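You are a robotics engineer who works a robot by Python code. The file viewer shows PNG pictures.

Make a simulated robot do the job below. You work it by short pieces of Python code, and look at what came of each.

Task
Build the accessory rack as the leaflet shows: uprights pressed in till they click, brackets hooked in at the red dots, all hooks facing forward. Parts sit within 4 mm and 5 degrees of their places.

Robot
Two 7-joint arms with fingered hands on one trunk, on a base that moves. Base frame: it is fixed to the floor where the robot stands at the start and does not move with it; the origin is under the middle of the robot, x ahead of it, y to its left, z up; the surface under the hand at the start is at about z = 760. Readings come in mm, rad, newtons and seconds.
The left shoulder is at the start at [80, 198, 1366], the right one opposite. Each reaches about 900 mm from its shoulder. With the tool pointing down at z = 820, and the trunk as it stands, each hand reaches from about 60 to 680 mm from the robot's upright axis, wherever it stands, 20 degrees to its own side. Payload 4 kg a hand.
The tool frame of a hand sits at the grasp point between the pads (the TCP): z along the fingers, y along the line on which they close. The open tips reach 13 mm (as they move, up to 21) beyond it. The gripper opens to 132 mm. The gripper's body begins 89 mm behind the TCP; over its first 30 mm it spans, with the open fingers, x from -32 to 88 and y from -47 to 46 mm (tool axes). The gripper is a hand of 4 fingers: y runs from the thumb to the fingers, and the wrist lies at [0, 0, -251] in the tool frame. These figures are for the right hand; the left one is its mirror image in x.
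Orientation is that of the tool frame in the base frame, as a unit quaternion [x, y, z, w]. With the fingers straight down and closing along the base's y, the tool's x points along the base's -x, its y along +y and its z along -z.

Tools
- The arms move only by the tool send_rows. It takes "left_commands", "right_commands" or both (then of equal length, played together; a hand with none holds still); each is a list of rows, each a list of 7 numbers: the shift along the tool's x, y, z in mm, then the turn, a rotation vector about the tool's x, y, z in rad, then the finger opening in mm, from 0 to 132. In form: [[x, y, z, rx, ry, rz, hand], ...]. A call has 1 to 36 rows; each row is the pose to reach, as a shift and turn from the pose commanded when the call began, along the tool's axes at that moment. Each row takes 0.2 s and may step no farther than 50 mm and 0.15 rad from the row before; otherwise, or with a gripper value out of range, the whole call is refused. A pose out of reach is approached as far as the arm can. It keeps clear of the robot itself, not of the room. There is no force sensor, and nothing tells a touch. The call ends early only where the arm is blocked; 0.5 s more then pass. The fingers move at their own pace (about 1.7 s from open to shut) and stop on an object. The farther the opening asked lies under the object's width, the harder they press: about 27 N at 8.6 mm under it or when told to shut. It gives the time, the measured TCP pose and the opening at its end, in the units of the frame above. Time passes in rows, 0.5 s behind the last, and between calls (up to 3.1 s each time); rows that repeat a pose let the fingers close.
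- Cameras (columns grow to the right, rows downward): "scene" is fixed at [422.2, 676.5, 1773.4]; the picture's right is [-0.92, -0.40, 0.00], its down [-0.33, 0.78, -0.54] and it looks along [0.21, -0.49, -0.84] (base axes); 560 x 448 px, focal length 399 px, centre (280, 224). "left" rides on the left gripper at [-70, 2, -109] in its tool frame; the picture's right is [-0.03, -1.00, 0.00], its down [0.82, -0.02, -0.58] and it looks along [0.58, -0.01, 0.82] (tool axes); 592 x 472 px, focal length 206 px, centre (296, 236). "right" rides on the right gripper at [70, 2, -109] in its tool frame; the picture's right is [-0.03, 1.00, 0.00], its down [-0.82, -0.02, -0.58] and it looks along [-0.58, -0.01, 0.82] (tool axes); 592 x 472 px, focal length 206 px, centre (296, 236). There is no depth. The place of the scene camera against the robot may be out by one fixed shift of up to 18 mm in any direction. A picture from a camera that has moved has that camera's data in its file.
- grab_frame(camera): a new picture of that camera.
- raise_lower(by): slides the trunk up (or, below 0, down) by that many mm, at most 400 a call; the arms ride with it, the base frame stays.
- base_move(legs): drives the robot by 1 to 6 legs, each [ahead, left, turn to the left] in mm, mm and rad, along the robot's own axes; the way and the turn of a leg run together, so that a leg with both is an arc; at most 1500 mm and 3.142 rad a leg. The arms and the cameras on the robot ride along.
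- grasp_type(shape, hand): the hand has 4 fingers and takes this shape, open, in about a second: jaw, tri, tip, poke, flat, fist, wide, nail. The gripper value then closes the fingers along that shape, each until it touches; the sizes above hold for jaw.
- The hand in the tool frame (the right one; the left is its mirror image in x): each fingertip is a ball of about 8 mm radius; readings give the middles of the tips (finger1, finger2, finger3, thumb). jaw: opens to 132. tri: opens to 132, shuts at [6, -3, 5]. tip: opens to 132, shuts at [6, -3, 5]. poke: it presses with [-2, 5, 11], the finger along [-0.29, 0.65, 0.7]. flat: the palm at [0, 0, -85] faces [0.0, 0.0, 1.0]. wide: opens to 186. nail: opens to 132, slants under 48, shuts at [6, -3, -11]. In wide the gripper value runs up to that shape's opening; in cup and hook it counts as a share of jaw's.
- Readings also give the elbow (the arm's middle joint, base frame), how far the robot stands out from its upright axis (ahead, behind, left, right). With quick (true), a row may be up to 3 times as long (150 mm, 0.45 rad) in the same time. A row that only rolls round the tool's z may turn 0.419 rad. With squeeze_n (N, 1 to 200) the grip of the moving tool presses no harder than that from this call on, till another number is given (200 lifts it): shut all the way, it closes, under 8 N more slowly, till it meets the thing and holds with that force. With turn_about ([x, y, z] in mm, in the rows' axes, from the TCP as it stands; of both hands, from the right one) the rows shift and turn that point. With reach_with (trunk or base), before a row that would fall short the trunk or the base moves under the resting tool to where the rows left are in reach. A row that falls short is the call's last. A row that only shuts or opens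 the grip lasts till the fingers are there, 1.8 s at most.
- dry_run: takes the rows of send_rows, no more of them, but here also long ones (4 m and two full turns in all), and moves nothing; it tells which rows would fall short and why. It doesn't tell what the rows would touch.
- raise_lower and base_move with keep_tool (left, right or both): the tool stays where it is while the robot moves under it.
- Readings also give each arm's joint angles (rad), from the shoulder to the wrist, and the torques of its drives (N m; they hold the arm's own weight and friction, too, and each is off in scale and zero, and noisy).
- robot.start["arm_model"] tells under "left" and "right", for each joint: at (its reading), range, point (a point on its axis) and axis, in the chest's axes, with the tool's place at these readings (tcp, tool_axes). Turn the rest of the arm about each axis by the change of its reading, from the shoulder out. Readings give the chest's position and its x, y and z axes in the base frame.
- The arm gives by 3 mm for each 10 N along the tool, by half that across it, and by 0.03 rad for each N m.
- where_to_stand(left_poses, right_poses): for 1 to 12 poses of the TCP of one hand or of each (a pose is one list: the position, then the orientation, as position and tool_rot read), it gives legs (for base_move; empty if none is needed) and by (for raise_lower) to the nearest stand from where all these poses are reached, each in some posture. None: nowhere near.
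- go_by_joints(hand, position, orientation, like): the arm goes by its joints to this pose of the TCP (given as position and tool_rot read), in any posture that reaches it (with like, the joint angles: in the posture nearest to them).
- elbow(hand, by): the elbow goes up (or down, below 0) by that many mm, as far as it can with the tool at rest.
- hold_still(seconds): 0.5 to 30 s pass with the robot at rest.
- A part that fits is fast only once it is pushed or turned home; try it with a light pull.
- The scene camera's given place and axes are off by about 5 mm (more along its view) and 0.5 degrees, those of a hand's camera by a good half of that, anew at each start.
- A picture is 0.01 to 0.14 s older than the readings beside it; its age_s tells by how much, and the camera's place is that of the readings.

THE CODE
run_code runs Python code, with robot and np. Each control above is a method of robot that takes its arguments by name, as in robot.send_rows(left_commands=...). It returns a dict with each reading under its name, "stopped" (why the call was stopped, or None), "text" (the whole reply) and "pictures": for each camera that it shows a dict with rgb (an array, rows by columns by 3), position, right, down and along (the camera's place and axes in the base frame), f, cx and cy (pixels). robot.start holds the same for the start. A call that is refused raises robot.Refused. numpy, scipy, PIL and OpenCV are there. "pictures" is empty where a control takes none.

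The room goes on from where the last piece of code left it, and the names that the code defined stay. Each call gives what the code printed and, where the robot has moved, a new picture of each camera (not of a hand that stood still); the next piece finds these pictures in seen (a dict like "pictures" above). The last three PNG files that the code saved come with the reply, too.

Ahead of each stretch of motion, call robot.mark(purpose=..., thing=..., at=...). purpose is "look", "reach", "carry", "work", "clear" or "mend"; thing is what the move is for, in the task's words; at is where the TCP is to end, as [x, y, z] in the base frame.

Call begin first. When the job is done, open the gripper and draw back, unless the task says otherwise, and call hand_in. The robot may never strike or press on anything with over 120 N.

Request:
begin()

```text
The code runs in /workdir/runs/start0.
time_s: 0.0
left_position: [450.8, 83.7, 964.1]
left_tool_rot: [0.0, 1.0, 0.0, -0.001]
left_gripper_width: 131.8
left_shape: jaw
left_fingertips: [[-17.7, 73.5, 5.0], [18.1, 73.4, 5.6], [17.8, -74.1, 5.3], [-19.0, -74.5, 5.3]]
left_joint angles: [-0.297, -0.248, 0.998, 1.307, 1.859, 2.848, -2.557]
left_joint torques: [0.24, 9.69, 11.39, 6.43, 0.1, -0.12, 0.07]
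left_elbow: [175.5, 170.3, 1106.8]
right_position: [416.3, -327.2, 963.6]
right_tool_rot: [0.0, 1.0, 0.0, 0.0]
right_gripper_width: 132.0
right_shape: jaw
right_fingertips: [[18.2, 74.6, 5.3], [-17.9, 74.3, 6.0], [-17.8, -74.7, 5.5], [17.8, -74.3, 5.4]]
right_joint angles: [0.37, -0.382, 1.077, 1.367, 1.847, 2.861, -0.094]
right_joint torques: [0.21, 8.31, 10.49, 5.73, 0.16, 0.1, 0.03]
right_elbow: [149.0, -221.1, 1103.9]
trunk travel left (down, up): [-775.0, 65.0]
robot x, y, heading: [0.3, -1.1, 0.003]
stands out: [546.0, 275.0, 282.0, 411.0]
chest position: [2.7, -0.5, 1366.4]
chest axes: [[1.0, 0.0, -0.0017], [0.0, 1.0, 0.0005], [0.0017, -0.0005, 1.0]]
at 0 s; pictures: scene, right, left
```

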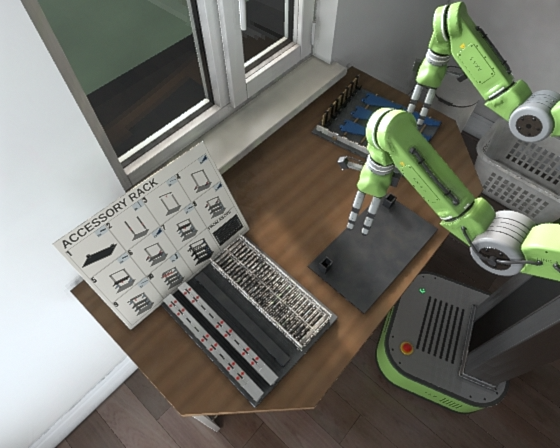

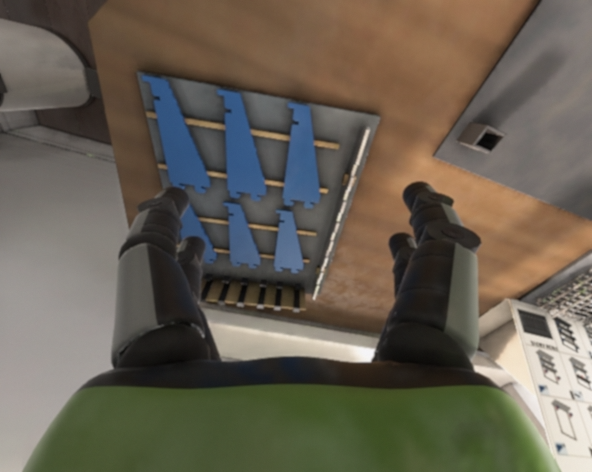

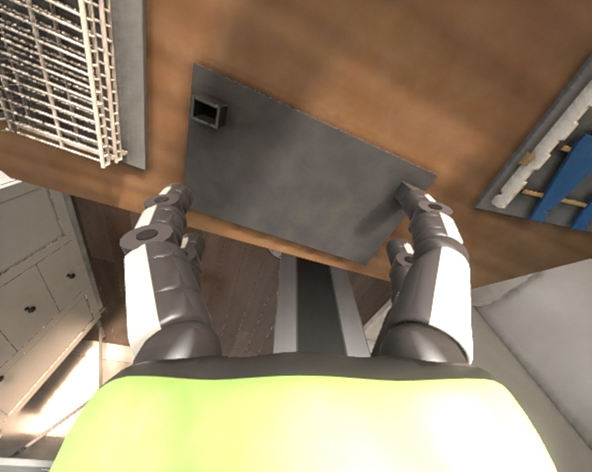

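```python
from PIL import Image
import numpy as np, json
P=robot.start["pictures"]
for k,v in P.items():
    print(k,{a:(b if a!='rgb' else b.shape) for a,b in v.items()})
print(robot.start.keys())
print(robot.start["arm_model"])
def crop(pic,box,s,name):
    im=Image.fromarray(pic['rgb'] if isinstance(pic,dict) else pic).crop(box)
    im=im.resize((im.width*s,im.height*s),Image.LANCZOS); im.save(name)
crop(P['scene'],(40,130,270,340),5,'a.png')
crop(P['scene'],(150,220,350,420),5,'b.png')
crop(P['scene'],(290,60,470,320),4,'c.png')
```

```text
scene {'position': array([ 422.2,  676.5, 1773.4]), 'right': array([-0.9181, -0.3963,  0.    ]), 'down': array([-0.3348,  0.7756, -0.5352]), 'along': array([ 0.2121, -0.4913, -0.8447]), 'f': 398.8, 'cx': 280.0, 'cy': 224.0, 'age_s': 0.071, 'rgb': (448, 560, 3)}
right {'position': array([ 346.9, -326.1, 1071.4]), 'right': array([2.570e-02, 9.997e-01, 4.000e-04]), 'down': array([ 0.8161, -0.0212,  0.5774]), 'along': array([ 0.5772, -0.0146, -0.8164]), 'f': 205.9, 'cx': 296.0, 'cy': 236.0, 'age_s': 0.038, 'rgb': (472, 592, 3)}
left {'position': array([ 520.2,   86.2, 1072.5]), 'right': array([ 0.0264, -0.9997, -0.0014]), 'down': array([-0.8164, -0.0224,  0.577 ]), 'along': array([-0.5768, -0.014 , -0.8167]), 'f': 205.9, 'cx': 296.0, 'cy': 236.0, 'age_s': 0.032, 'rgb': (472, 592, 3)}
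dict_keys(['stopped', 'text', 'time_s', 'left_position', 'left_tool_rot', 'left_gripper_width', 'left_shape', 'left_fingertips', 'left_joint angles', 'left_joint torques', 'left_elbow', 'right_position', 'right_tool_rot', 'right_gripper_width', 'right_shape', 'right_fingertips', 'right_joint angles', 'right_joint torques', 'right_elbow', 'trunk travel left (down, up)', 'robot x, y, heading', 'stands out', 'chest position', 'chest axes', 'pictures', 'arm_model'])
{'left': {'at': [-0.29636, -0.24784, 0.9992, 1.3069, 1.85808, 2.84785, -2.55778], 'range': [[-1.8675, 1.8675], [-1.15192, 2.16421], [-0.45379, 1.65806], [0.03491, 2.56563], [-2.86234, 2.86234], [-2.86234, 2.86234], [-3.00197, 3.00197]], 'point': [[77.5, 198.3, 100.2], [77.7, 198.3, 0.2], [38.6, 210.2, -162.7], [173.6, 169.0, -260.6], [272.2, 138.9, -246.5], [447.3, 85.4, -149.0], [447.5, 85.4, -219.0]], 'axis': [[-0.0017, 0.0005, 1.0], [-0.292, -0.9564, 0.0], [-0.292, -0.9564, 0.0], [-0.292, -0.9564, 0.0], [-0.8442, 0.2577, -0.47], [-0.7239, 0.4776, 0.4979], [-0.0027, 0.0007, 1.0]], 'slides': [False, False, False, False, False, False, False], 'tcp': [448.0, 85.2, -400.3], 'tool_axes': [[-1.0, -0.0001, -0.0027], [-0.0001, 1.0, -0.0007], [0.0027, -0.0007, -1.0]]}, 'right': {'at': [0.37036, -0.3824, 1.07652, 1.36712, 1.84691, 2.86042, -0.09442], 'range': [[-1.8675, 1.8675], [-1.15192, 2.16421], [-0.45379, 1.65806], [0.03491, 2.56563], [-2.86234, 2.86234], [-2.86234, 2.86234], [-3.00197, 3.00197]], 'point': [[77.5, -196.7, 100.4], [77.7, -196.8, 0.4], [19.5, -174.2, -155.5], [145.7, -223.1, -261.3], [241.8, -260.4, -247.0], [412.2, -326.6, -148.9], [412.4, -326.7, -218.9]], 'axis': [[0.0017, -0.0005, -1.0], [-0.3619, -0.9322, -0.0001], [-0.3619, -0.9322, -0.0001], [-0.3619, -0.9322, -0.0001], [0.8216, -0.319, 0.4725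], [0.8633, -0.0819, -0.4979], [0.0026, -0.0006, -1.0]], 'slides': [False, False, False, False, False, False, False], 'tcp': [412.9, -326.8, -400.3], 'tool_axes': [[-1.0, 0.0001, -0.0026], [0.0001, 1.0, -0.0006], [0.0026, -0.0006, -1.0]]}}
at 0 s; pictures: a.png, b.png, c.png
```

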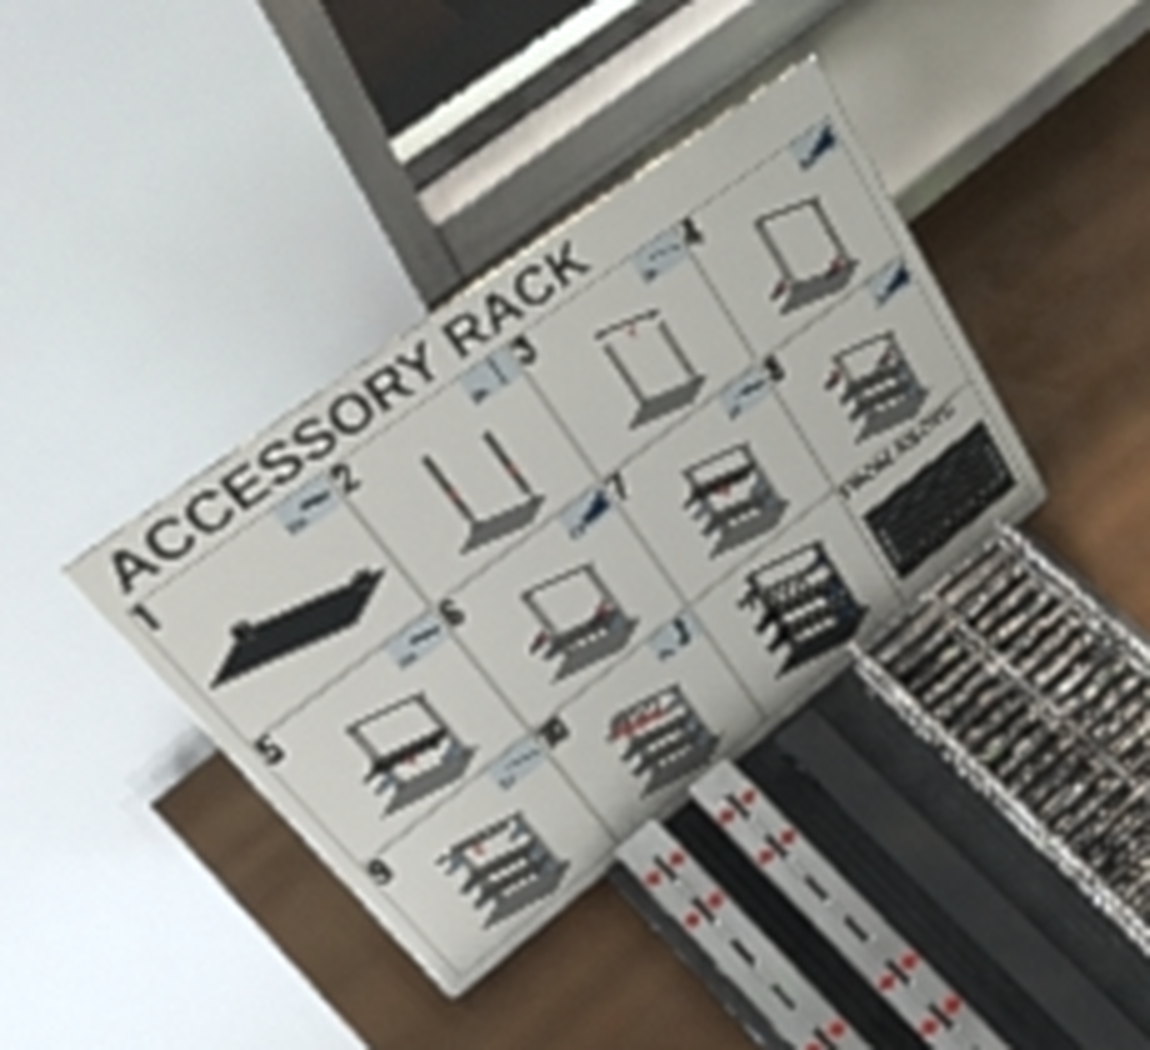

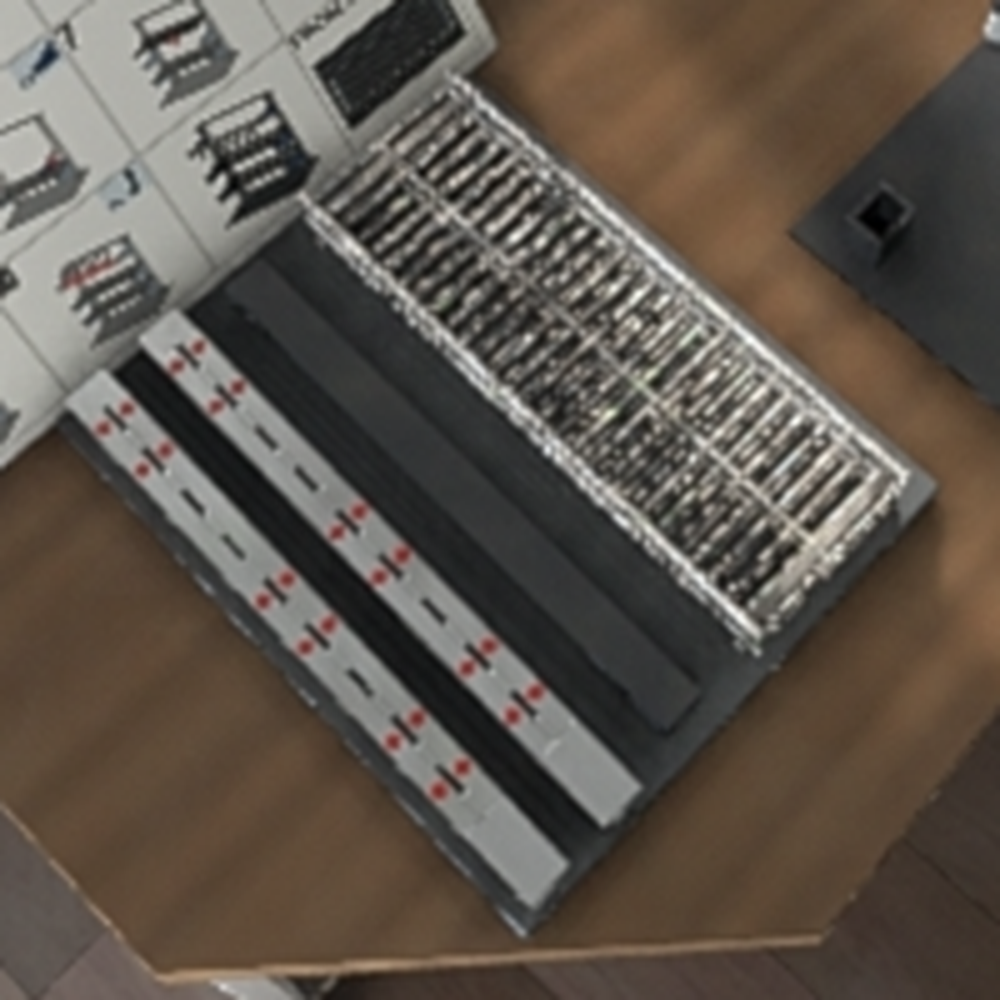

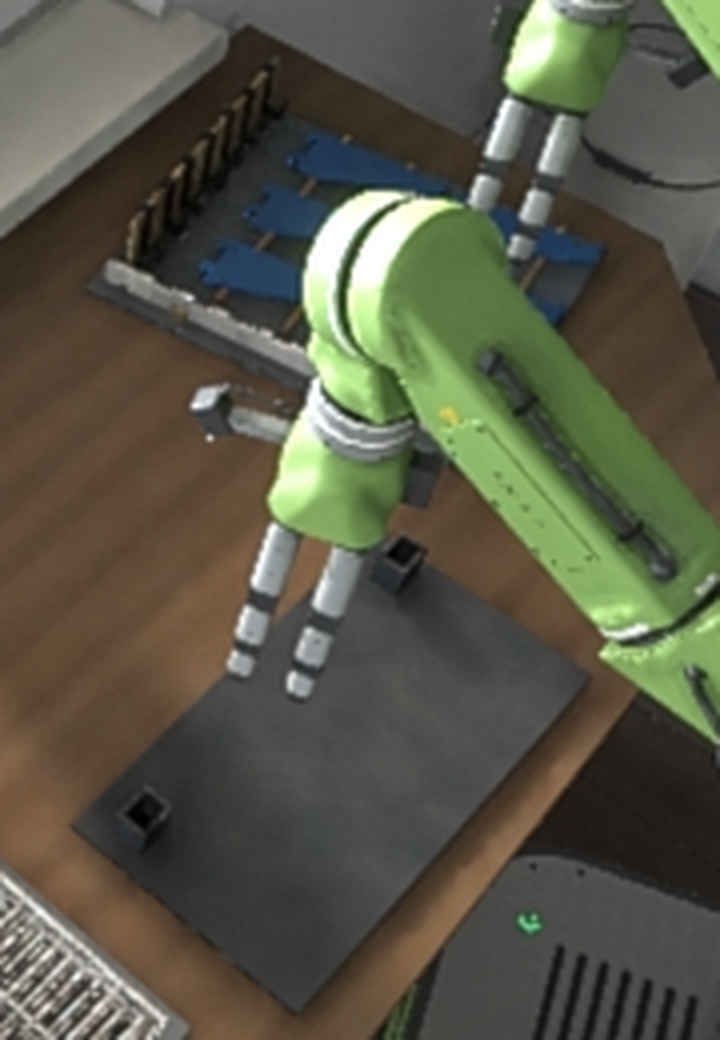

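```python
import cv2, pickle, os
from scipy.spatial.transform import Rotation as Rot
def proj(pic,X):
    X=np.asarray(X,float); d=X-pic['position']
    z=d@pic['along']
    return np.stack([pic['cx']+pic['f']*(d@pic['right'])/z, pic['cy']+pic['f']*(d@pic['down'])/z],-1)
def ray(pic,uv):
    u,v=uv
    d=pic['along']+(u-pic['cx'])/pic['f']*pic['right']+(v-pic['cy'])/pic['f']*pic['down']
    return d/np.linalg.norm(d)
def onz(pic,uv,z):
    d=ray(pic,uv); return pic['position']+d*(z-pic['position'][2])/d[2]
def onplane(pic,uv,p,n):
    d=ray(pic,uv); return pic['position']+d*((np.array(p)-pic['position'])@n)/(d@n)
def tri(obs):
    A=np.zeros((3,3));b=np.zeros(3)
    for pic,uv in obs:
        d=ray(pic,uv);M=np.eye(3)-np.outer(d,d);A+=M;b+=M@pic['position']
    X=np.linalg.solve(A,b)
    return X,[np.round(proj(p,X)-np.array(uv),1) for p,uv in obs]
def rect(pic,o,ex,ey,w,h,s):
    # o: top-left point, ex: right, ey: down, w,h in mm, s px/mm
    u,v=np.meshgrid((np.arange(int(w*s))+.5)/s,(np.arange(int(h*s))+.5)/s)
    X=np.array(o,float)+u[...,None]*np.array(ex,float)+v[...,None]*np.array(ey,float)
    m=proj(pic,X).astype(np.float32)-0.5
    beh=((X-pic['position'])@pic['along'])<=0
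    m[beh]=-10
    return cv2.remap(pic['rgb'],m[...,0],m[...,1],cv2.INTER_CUBIC)
def top(pic,x0,x1,y0,y1,z,s,grid=50):
    im=rect(pic,[x1,y1,z],[0,-1,0],[-1,0,0],y1-y0,x1-x0,s).copy()
    for x in range(int(np.ceil(x0/grid)*grid),int(x1)+1,grid):
        r=int((x1-x)*s); cv2.line(im,(0,r),(12,r),(255,255,0),1); cv2.putText(im,str(x),(14,r+4),0,0.4,(255,255,0),1)
        for y in range(int(np.ceil(y0/grid)*grid),int(y1)+1,grid):
            c=int((y1-y)*s); cv2.circle(im,(c,r),1,(0,255,0),-1)
    for y in range(int(np.ceil(y0/grid)*grid),int(y1)+1,grid):
        c=int((y1-y)*s); cv2.line(im,(c,0),(c,12),(255,255,0),1); cv2.putText(im,str(y),(c-12,24),0,0.4,(255,255,0),1)
    return im
def save(im,n): Image.fromarray(im).save(n)
save(top(P['scene'],150,950,-750,800,760,1),'a.png')
save(top(P['right'],200,900,-750,100,765,1.5),'b.png')
save(top(P['left'],150,750,-400,500,765,1.5),'c.png')
```

```text
at 0 s; pictures: a.png, b.png, c.png
```

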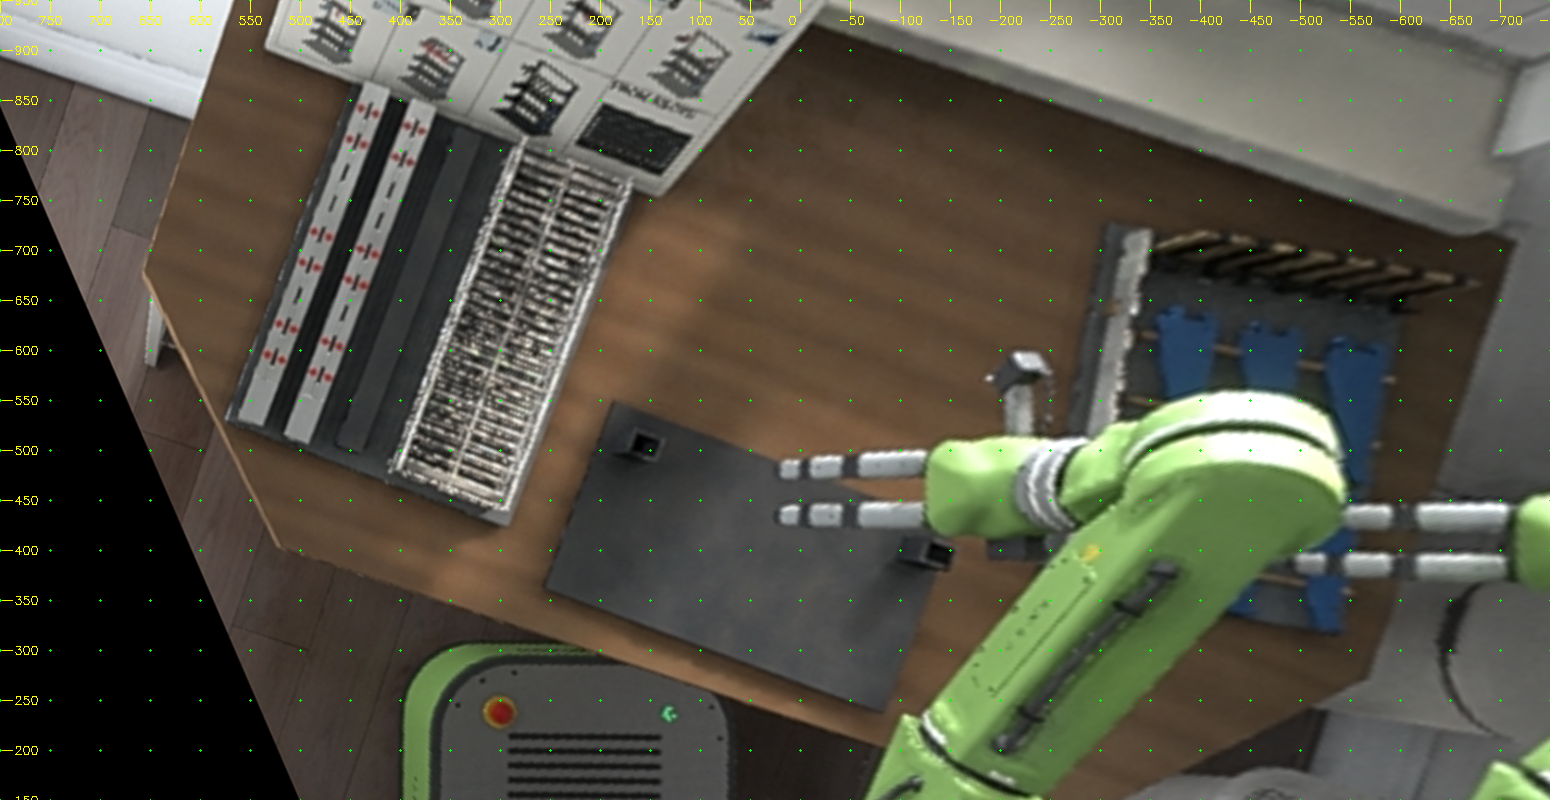

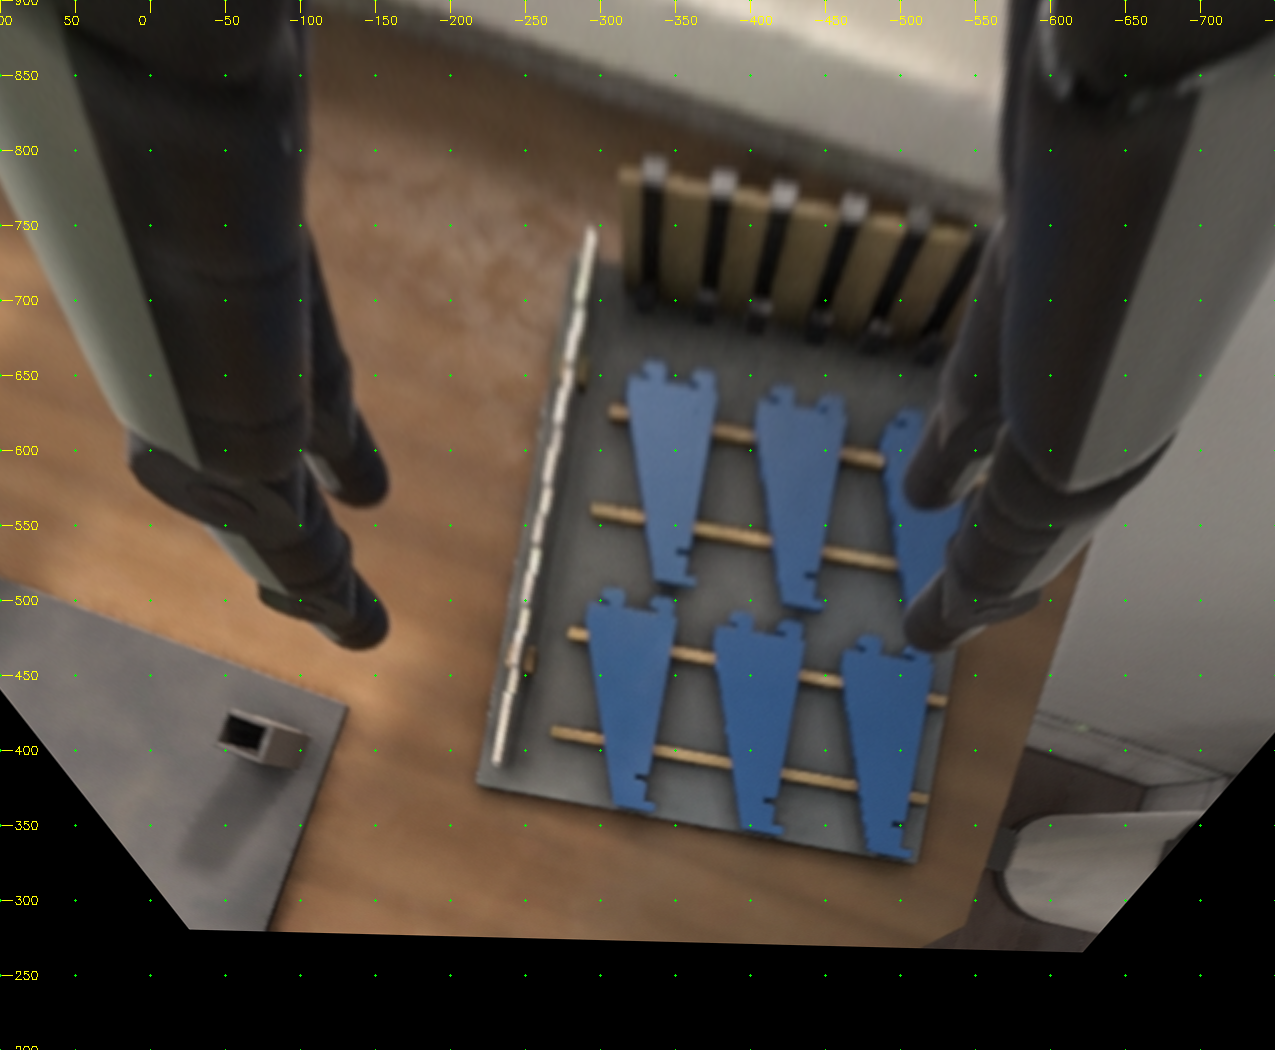

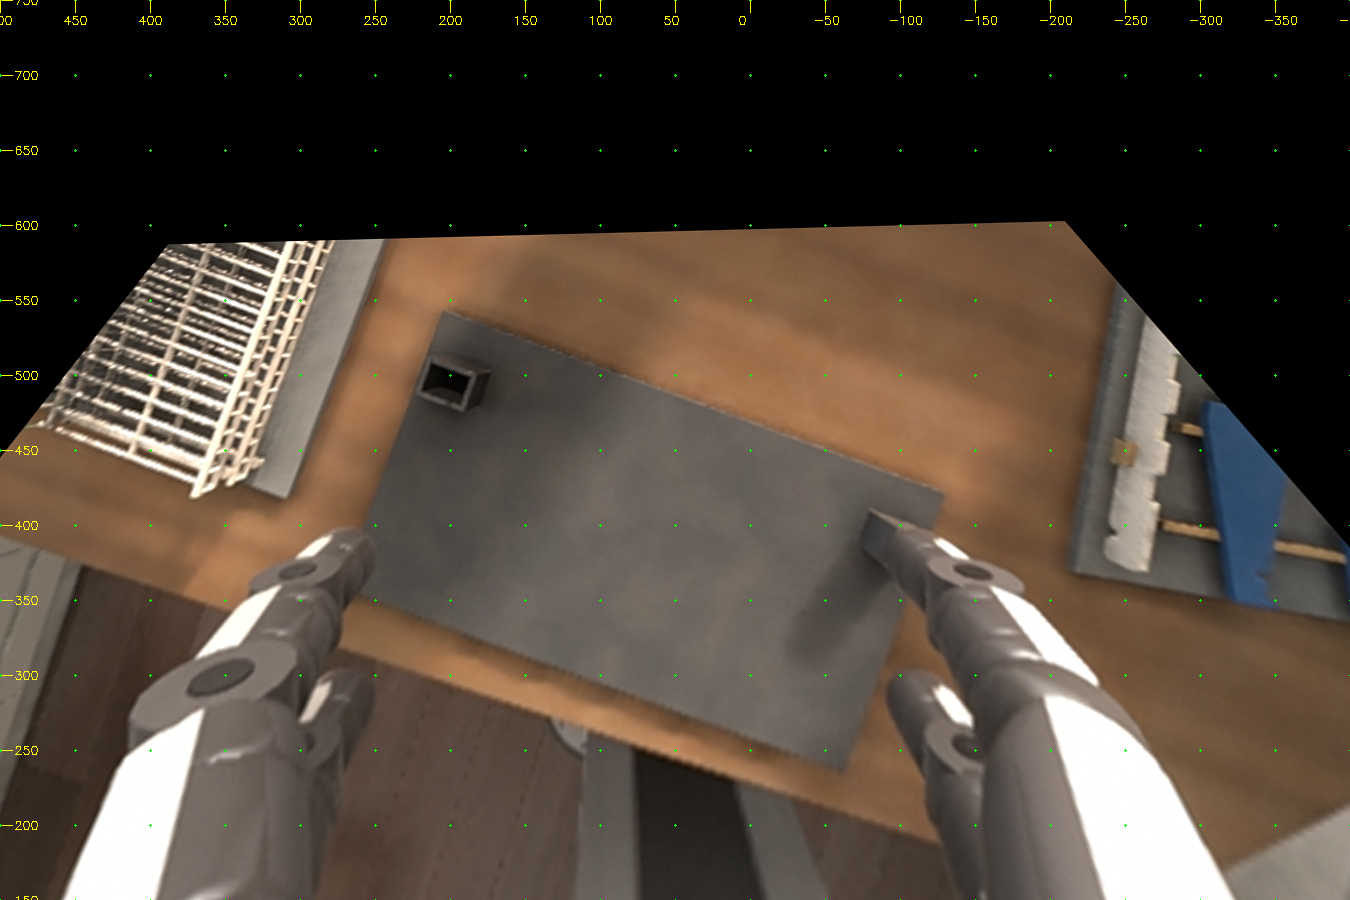

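```python
src=np.float32([[40+62/5,130+568/5],[40+815/5,130+55/5],[40+1048/5,130+495/5],[40+452/5,130+997/5]])-0.5
H=cv2.getPerspectiveTransform(src,np.float32([[0,0],[1500,0],[1500,1060],[0,1060]]))
save(cv2.warpPerspective(P['scene']['rgb'],H,(1500,1060),flags=cv2.INTER_LANCZOS4),'a.png')
crop(P['right'],(120,50,400,330),5,'b.png')
crop(P['left'],(0,0,200,200),6,'c.png')
```

```text
at 0 s; pictures: a.png, b.png, c.png
```

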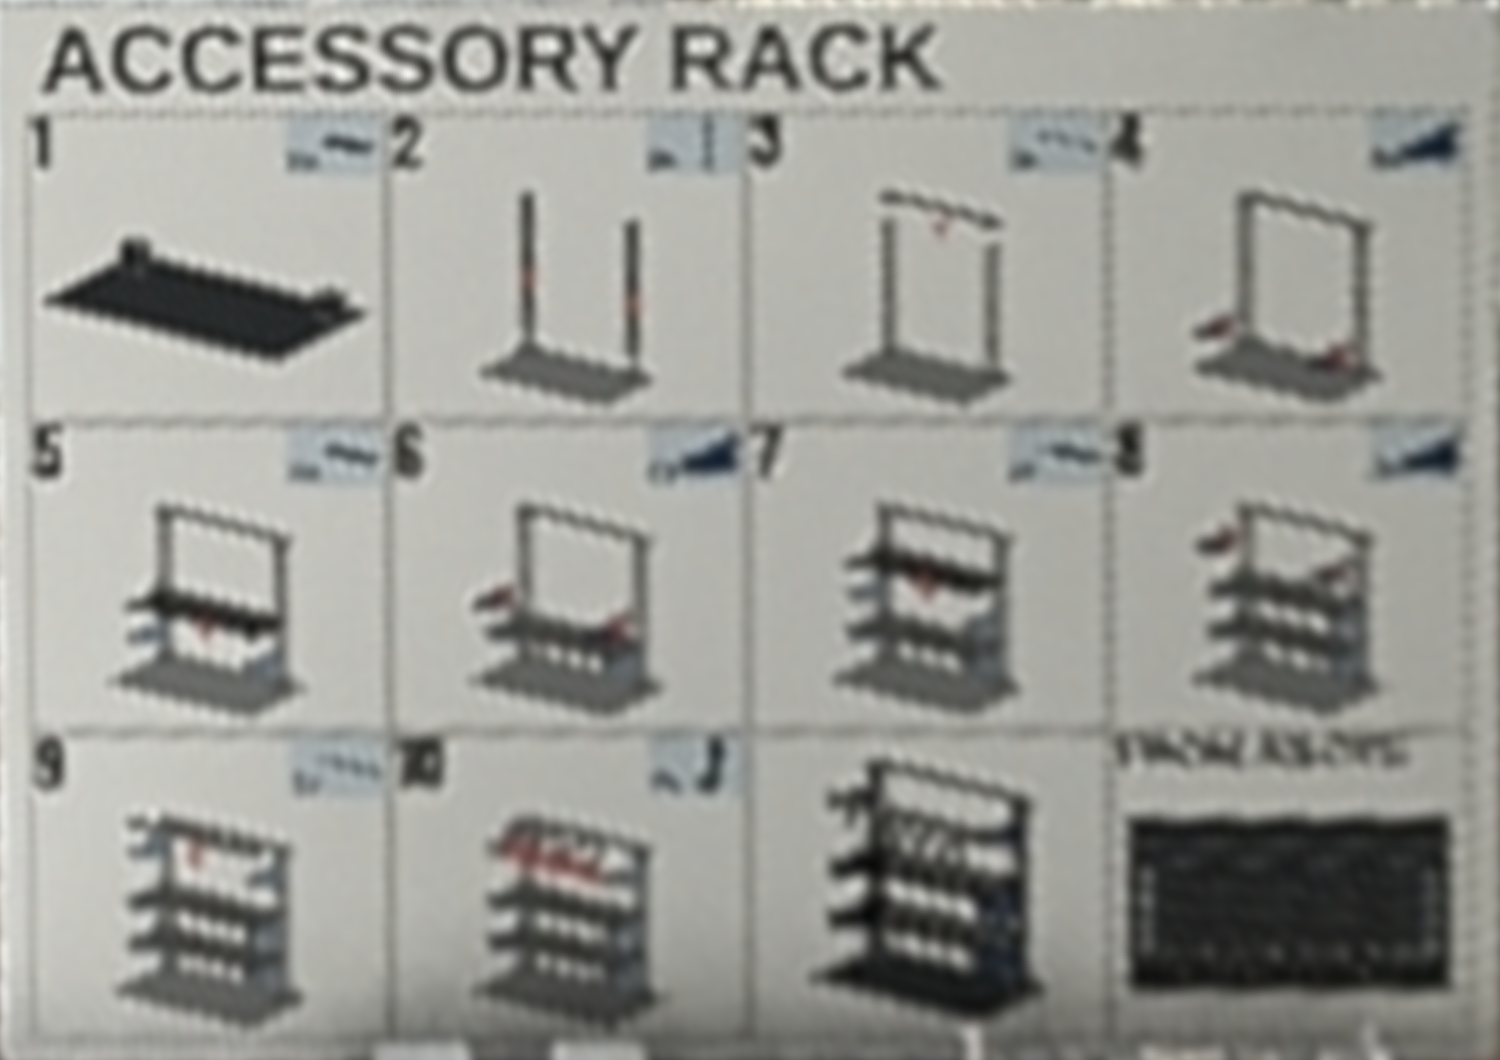

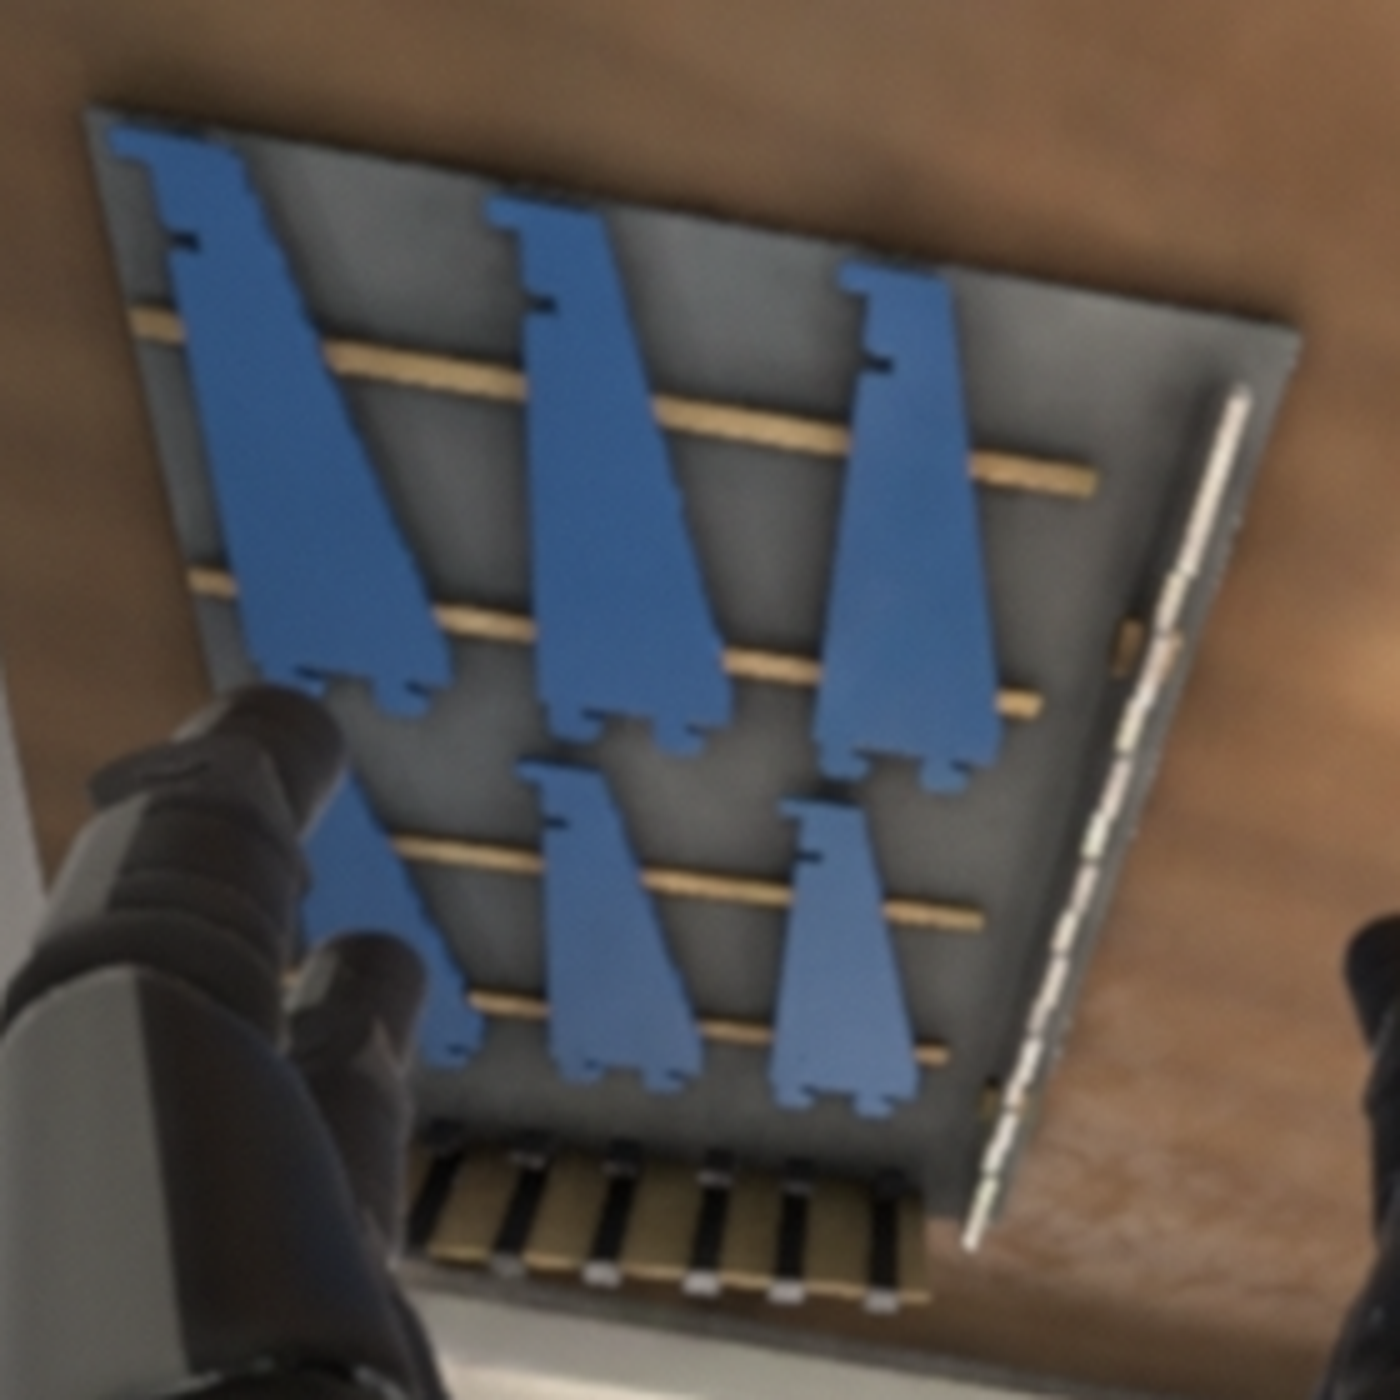

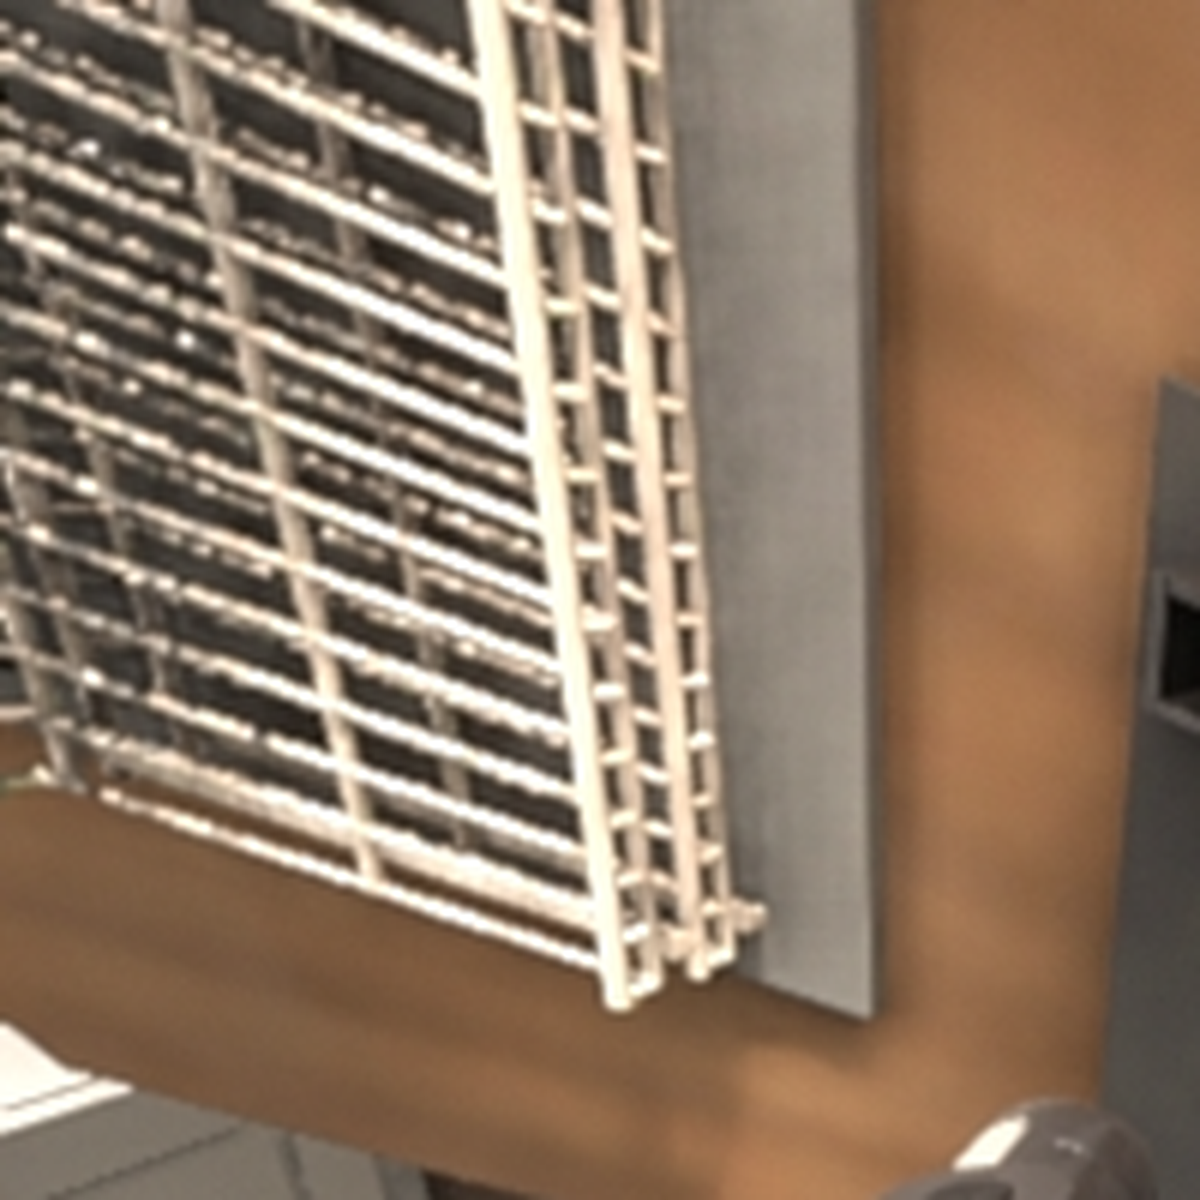

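```python
import time
def zoom(pic,box,s,segs=None,pts=None,gamma=1.0,step=10,col=(0,255,0)):
    rgb=pic['rgb']
    if gamma!=1: rgb=(255*(rgb/255.)**gamma).astype(np.uint8)
    box=[int(round(b)) for b in box]
    im=Image.fromarray(rgb).crop(box); im=np.array(im.resize((im.width*s,im.height*s),Image.BICUBIC))
    x0,y0,x1,y1=box
    for x in range(int(np.ceil(x0/step)*step),x1,step):
        c=(x-x0)*s; cv2.line(im,(c,0),(c,8),(255,255,0),1); cv2.putText(im,str(x),(c-12,20),0,0.38,(255,255,0),1)
    for y in range(int(np.ceil(y0/step)*step),y1,step):
        r=(y-y0)*s; cv2.line(im,(0,r),(8,r),(255,255,0),1); cv2.putText(im,str(y),(10,r+4),0,0.38,(255,255,0),1)
    f=lambda X:tuple(np.round(((proj(pic,X)-[x0,y0])*s-0.5)*16).astype(int).tolist())
    if segs is not None:
        for sg in segs:
            a,b=sg[0],sg[1]
            if (np.array(a)-pic['position'])@pic['along']>5 and (np.array(b)-pic['position'])@pic['along']>5:
                cv2.line(im,f(a),f(b),col,1,cv2.LINE_AA,4)
    if pts is not None:
        for X in pts: cv2.circle(im,f(X),40,(255,0,255),1,cv2.LINE_AA,4)
    return im
def hcat(*ims):
    h=max(i.shape[0] for i in ims)
    return np.hstack([np.pad(i,((0,h-i.shape[0]),(0,4),(0,0))) for i in ims])
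def vcat(*ims):
    w=max(i.shape[1] for i in ims)
    return np.vstack([np.pad(i,((0,4),(0,w-i.shape[1]),(0,0))) for i in ims])
save(hcat(zoom(P['left'],(180,55,240,135),10,gamma=.6),zoom(P['right'],(425,110,515,170),10,gamma=.6)),'a.png')
save(hcat(zoom(P['scene'],(300,245,345,280),14,gamma=.6),zoom(P['scene'],(370,185,410,220),14,gamma=.6)),'b.png')
save(zoom(P['left'],(160,40,460,290),4,gamma=.7,step=20),'c.png')
```

```text
at 0 s; pictures: a.png, b.png, c.png
```

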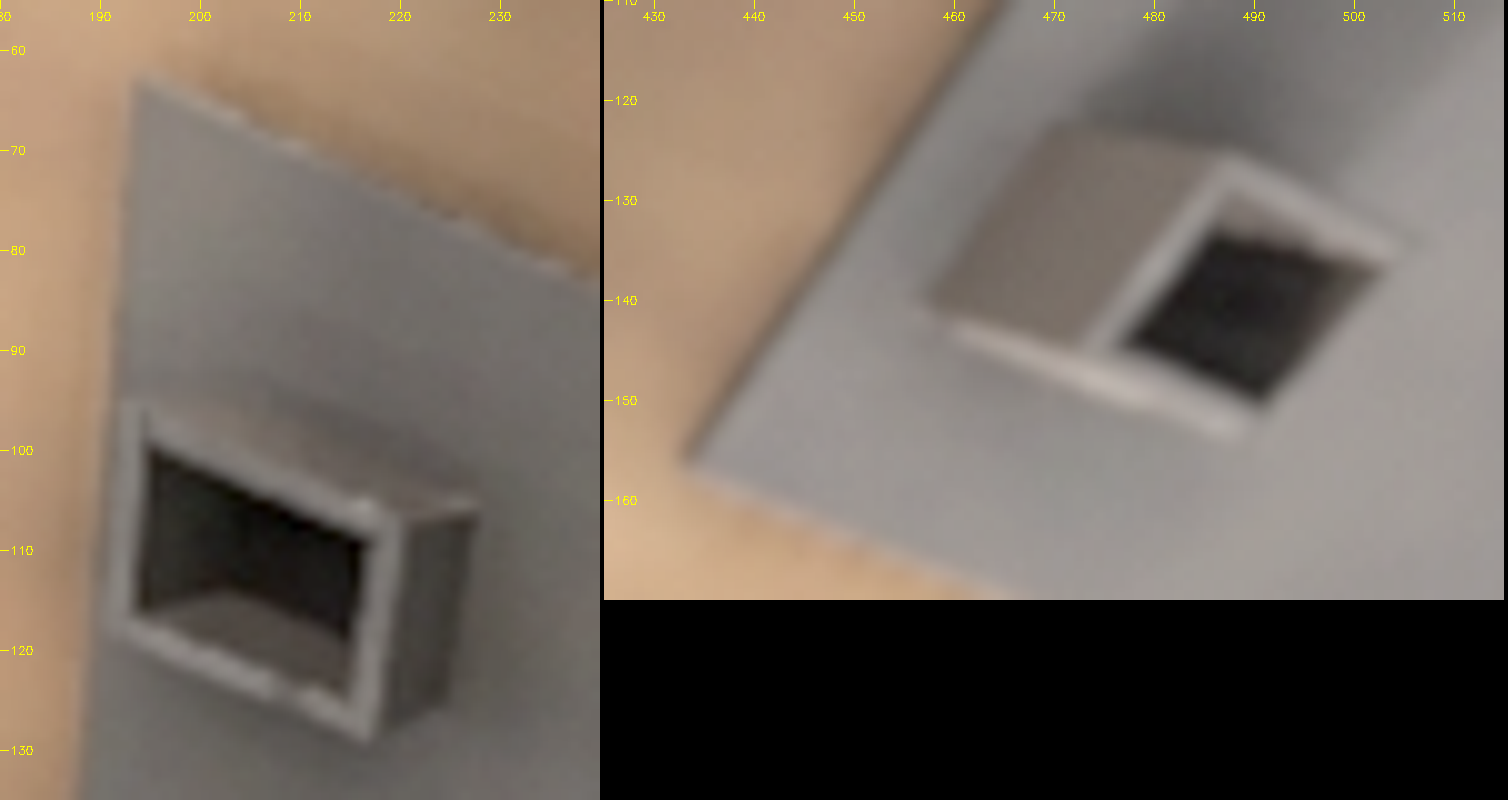

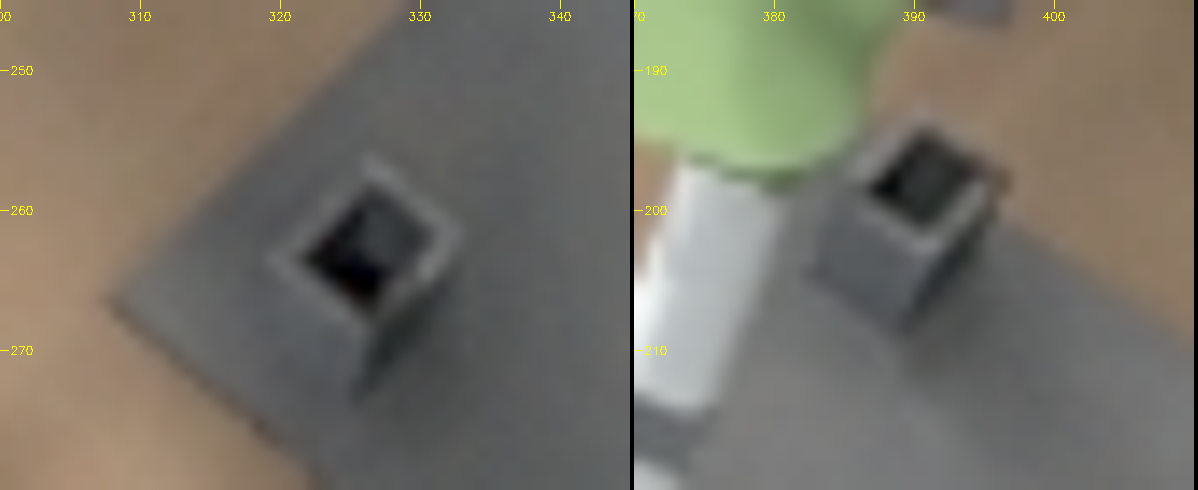

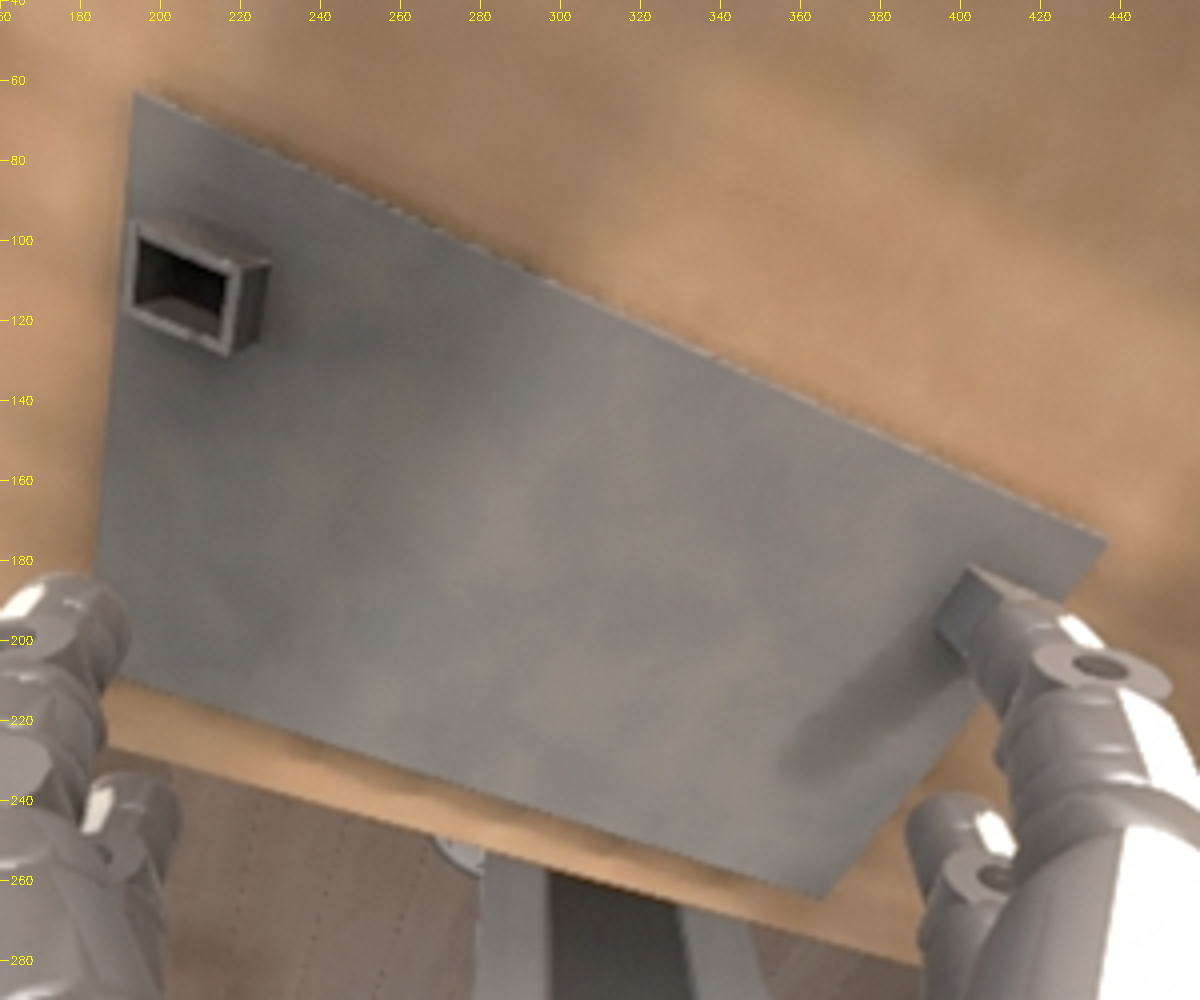

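```python
from scipy.optimize import least_squares
np.set_printoptions(precision=2,suppress=True,linewidth=170)
PICS={}
def addpic(name,cam,pic,rd=None):
    p=dict(pic); p['cam']=cam; p['name']=name
    if rd is not None and cam!='scene':
        p['tcp']=np.array(rd[cam+'_position'],float); p['R']=Rot.from_quat(rd[cam+'_tool_rot']).as_matrix()
        p['tips']=np.array(rd[cam+'_fingertips'])
    PICS[name]=p; return p
for c in P: addpic(c[0].upper()+'0',c,P[c],robot.start)
CAL={'scene':np.zeros(6),'left':np.zeros(6),'right':np.zeros(6)}
def orth(M):
    U,_,Vt=np.linalg.svd(M); return U@Vt
def corr(p,c=None,e=None):
    if isinstance(p,str): p=PICS[p]
    if c is None: c=CAL[p['cam']]
    if 'Rc' not in p: p['Rc']=orth(np.stack([p['right'],p['down'],p['along']],1))
    Rc=p['Rc']; q=dict(p)
    pos=p['position']+Rc@c[:3]; Rn=Rc@Rot.from_rotvec(np.array(c[3:])/1000).as_matrix()
    if e is not None:
        pos=pos+e[:3]; Rn=Rot.from_rotvec(np.array(e[3:])/1000).as_matrix()@Rn
    q['position']=pos; q['right'],q['down'],q['along']=Rn.T
    return q
def Rz(a): return Rot.from_rotvec([0,0,a]).as_matrix()
def rackpt(m,u,v,z): return np.array([m['ox'],m['oy'],0])+Rz(np.radians(m['th']))@np.array([u,v,z])
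def sock(m,side,fb,lr,lvl):
    t=m['t'] if lvl=='i' else 0
    return rackpt(m,fb*(m['a']/2-t),side*m['S']/2+lr*(m['b']/2-t), m['zp'] if lvl=='b' else m['zs'])
def plate(m,fb,lr): return rackpt(m,m['pb'] if fb>0 else -m['pf'],lr*m['pw']/2,m['zp'])
M=dict(ox=448,oy=44,th=-20,S=290,a=27,b=32,t=3,zp=765,zs=800,pb=30,pf=167,pw=354)
OBS=[]
def S_(*a): return lambda m:sock(m,*a)
def Pl(*a): return lambda m:plate(m,*a)
for k,uv in [((1,1,1,'o'),(192,95)),((1,1,-1,'o'),(220.3,106.5)),((1,-1,-1,'o'),(217.3,129.5)),((1,-1,1,'o'),(190.5,118.3)),
  ((1,1,1,'i'),(194.8,99.3)),((1,1,-1,'i'),(217.3,109)),((1,-1,-1,'i'),(214.8,125)),((1,-1,1,'i'),(193.3,116.3)),((1,1,-1,'b'),(227.7,106)),((1,-1,-1,'b'),(224.5,125)),
  ((-1,1,1,'b'),(402.7,181.3)),((-1,-1,1,'b'),(393.3,196))]: OBS.append(('L0',S_(*k),uv,.5))
for k,uv in [((-1,-1,-1,'o'),(487.5,125)),((-1,-1,1,'o'),(506.5,134)),((-1,1,1,'o'),(490,154)),((-1,1,-1,'o'),(473,145)),
  ((-1,-1,-1,'i'),(487.5,129)),((-1,-1,1,'i'),(502.5,137)),((-1,1,1,'i'),(490.5,150)),((-1,1,-1,'i'),(476.5,144)),((-1,-1,-1,'b'),(470.5,122)),((-1,1,-1,'b'),(457,140.5))]: OBS.append(('R0',S_(*k),uv,.7))
for k,uv in [((1,1,-1,'o'),(326.5,255.7)),((1,-1,-1,'o'),(333,261.5)),((1,-1,1,'o'),(326,268.8)),((1,1,1,'o'),(319,263.2)),
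  ((-1,1,-1,'o'),(390.5,192.5)),((-1,-1,-1,'o'),(397,197.5)),((-1,-1,1,'o'),(391,203.3)),((-1,1,1,'o'),(384.3,198.2)),((-1,-1,1,'b'),(389.5,209)),((-1,1,1,'b'),(382.5,204.5))]: OBS.append(('S0',S_(*k),uv,.5))
OBS+=[('L0',Pl(1,1),(193.5,62.5),.5),('L0',Pl(1,-1),(437,175),.7),('L0',Pl(-1,-1),(365.5,264.8),.5),('R0',Pl(1,-1),(433.5,156),.7),
      ('S0',Pl(1,1),(307.7,266.3),.5),('S0',Pl(-1,1),(364.3,312.6),.7),('S0',Pl(-1,-1),(437.5,229.5),.7)]
SIG={'scene':np.array([12,12,14,9,9,9.]),'left':np.array([2.5,2.5,3,5,5,5.]),'right':np.array([2.5,2.5,3,5,5,5.])}
def BA(M,OBS,free,prior={},cams=('scene','left','right'),verbose=True):
    def un(x):
        m=dict(M); m.update(zip(free,x)); cal=dict(CAL)
        for i,c in enumerate(cams): cal[c]=x[len(free)+6*i:len(free)+6*i+6]
        return m,cal
    def res(x):
        m,cal=un(x); cp={n:corr(PICS[n],cal[PICS[n]['cam']]) for n in set(o[0] for o in OBS)}
        r=[(proj(cp[n],f(m))-uv)/s for n,f,uv,s in OBS]
        r+=[cal[c]/SIG[c] for c in cams]; r+=[[(m[k]-v[0])/v[1]] for k,v in prior.items()]
        return np.concatenate(r)
    x0=np.concatenate([[M[k] for k in free]]+[CAL[c] for c in cams]).astype(float)
    s=least_squares(res,x0,loss='soft_l1'); m,cal=un(s.x)
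    sd=np.sqrt(np.diag(np.linalg.pinv(s.jac.T@s.jac)))
    if verbose:
        print({k:(round(float(m[k]),2),round(float(d),2)) for k,d in zip(free,sd)}); print({c:cal[c] for c in cams}); print('rms',np.sqrt(np.mean(s.fun**2)))
    return m,cal,s.fun
M,CAL,r=BA(M,OBS,list(M)); print(r)
```

```text
{'ox': (448.87, 3.16), 'oy': (49.21, 2.84), 'th': (-20.28, 0.33), 'S': (294.67, 2.95), 'a': (23.62, 0.42), 'b': (30.11, 0.5), 't': (3.13, 0.22), 'zp': (769.78, 4.46), 'zs': (800.52, 4.27), 'pb': (38.42, 0.62), 'pf': (156.31, 1.99), 'pw': (351.22, 3.71)}
{'scene': array([ 1.1 ,  6.57, 10.33, -6.01, -2.59, -3.97]), 'left': array([ 0.37, -2.68, -0.92, -0.64,  1.86,  4.98]), 'right': array([ 0.22, -1.01, -4.93,  0.93,  3.7 , -2.43])}
rms 0.7080207593702857
[ 0.76 -0.1   0.13  0.98 -0.75 -1.11 -0.3  -0.3   0.53  0.29 -0.46 -0.32 -0.31  0.11  0.32  0.17  0.06 -1.29 -0.47  0.65 -0.36  0.28 -0.91 -2.11  0.39  0.22  0.54  0.42
  0.69 -0.57 -1.47  0.5   0.14 -0.12  0.24 -1.36  0.24  0.43 -0.78 -0.46 -0.98 -0.09 -1.08 -0.03 -0.09  0.69  0.34 -0.05 -0.23  0.03  0.3   0.13 -0.05  0.48  0.04 -0.61
  0.12 -0.21  0.38  0.91 -1.71  0.15 -0.53  0.18  0.34  0.06  1.18  1.    0.85  0.46  1.94  0.47  0.12 -1.94 -0.13  0.14  0.96 -1.14  0.09  0.55  0.74 -0.67 -0.29 -0.44
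  0.15 -1.07 -0.31 -0.13  0.37  1.    0.09 -0.4  -1.64  0.19  0.74 -0.49]
at 0 s; pictures: none, as the robot has not moved
```

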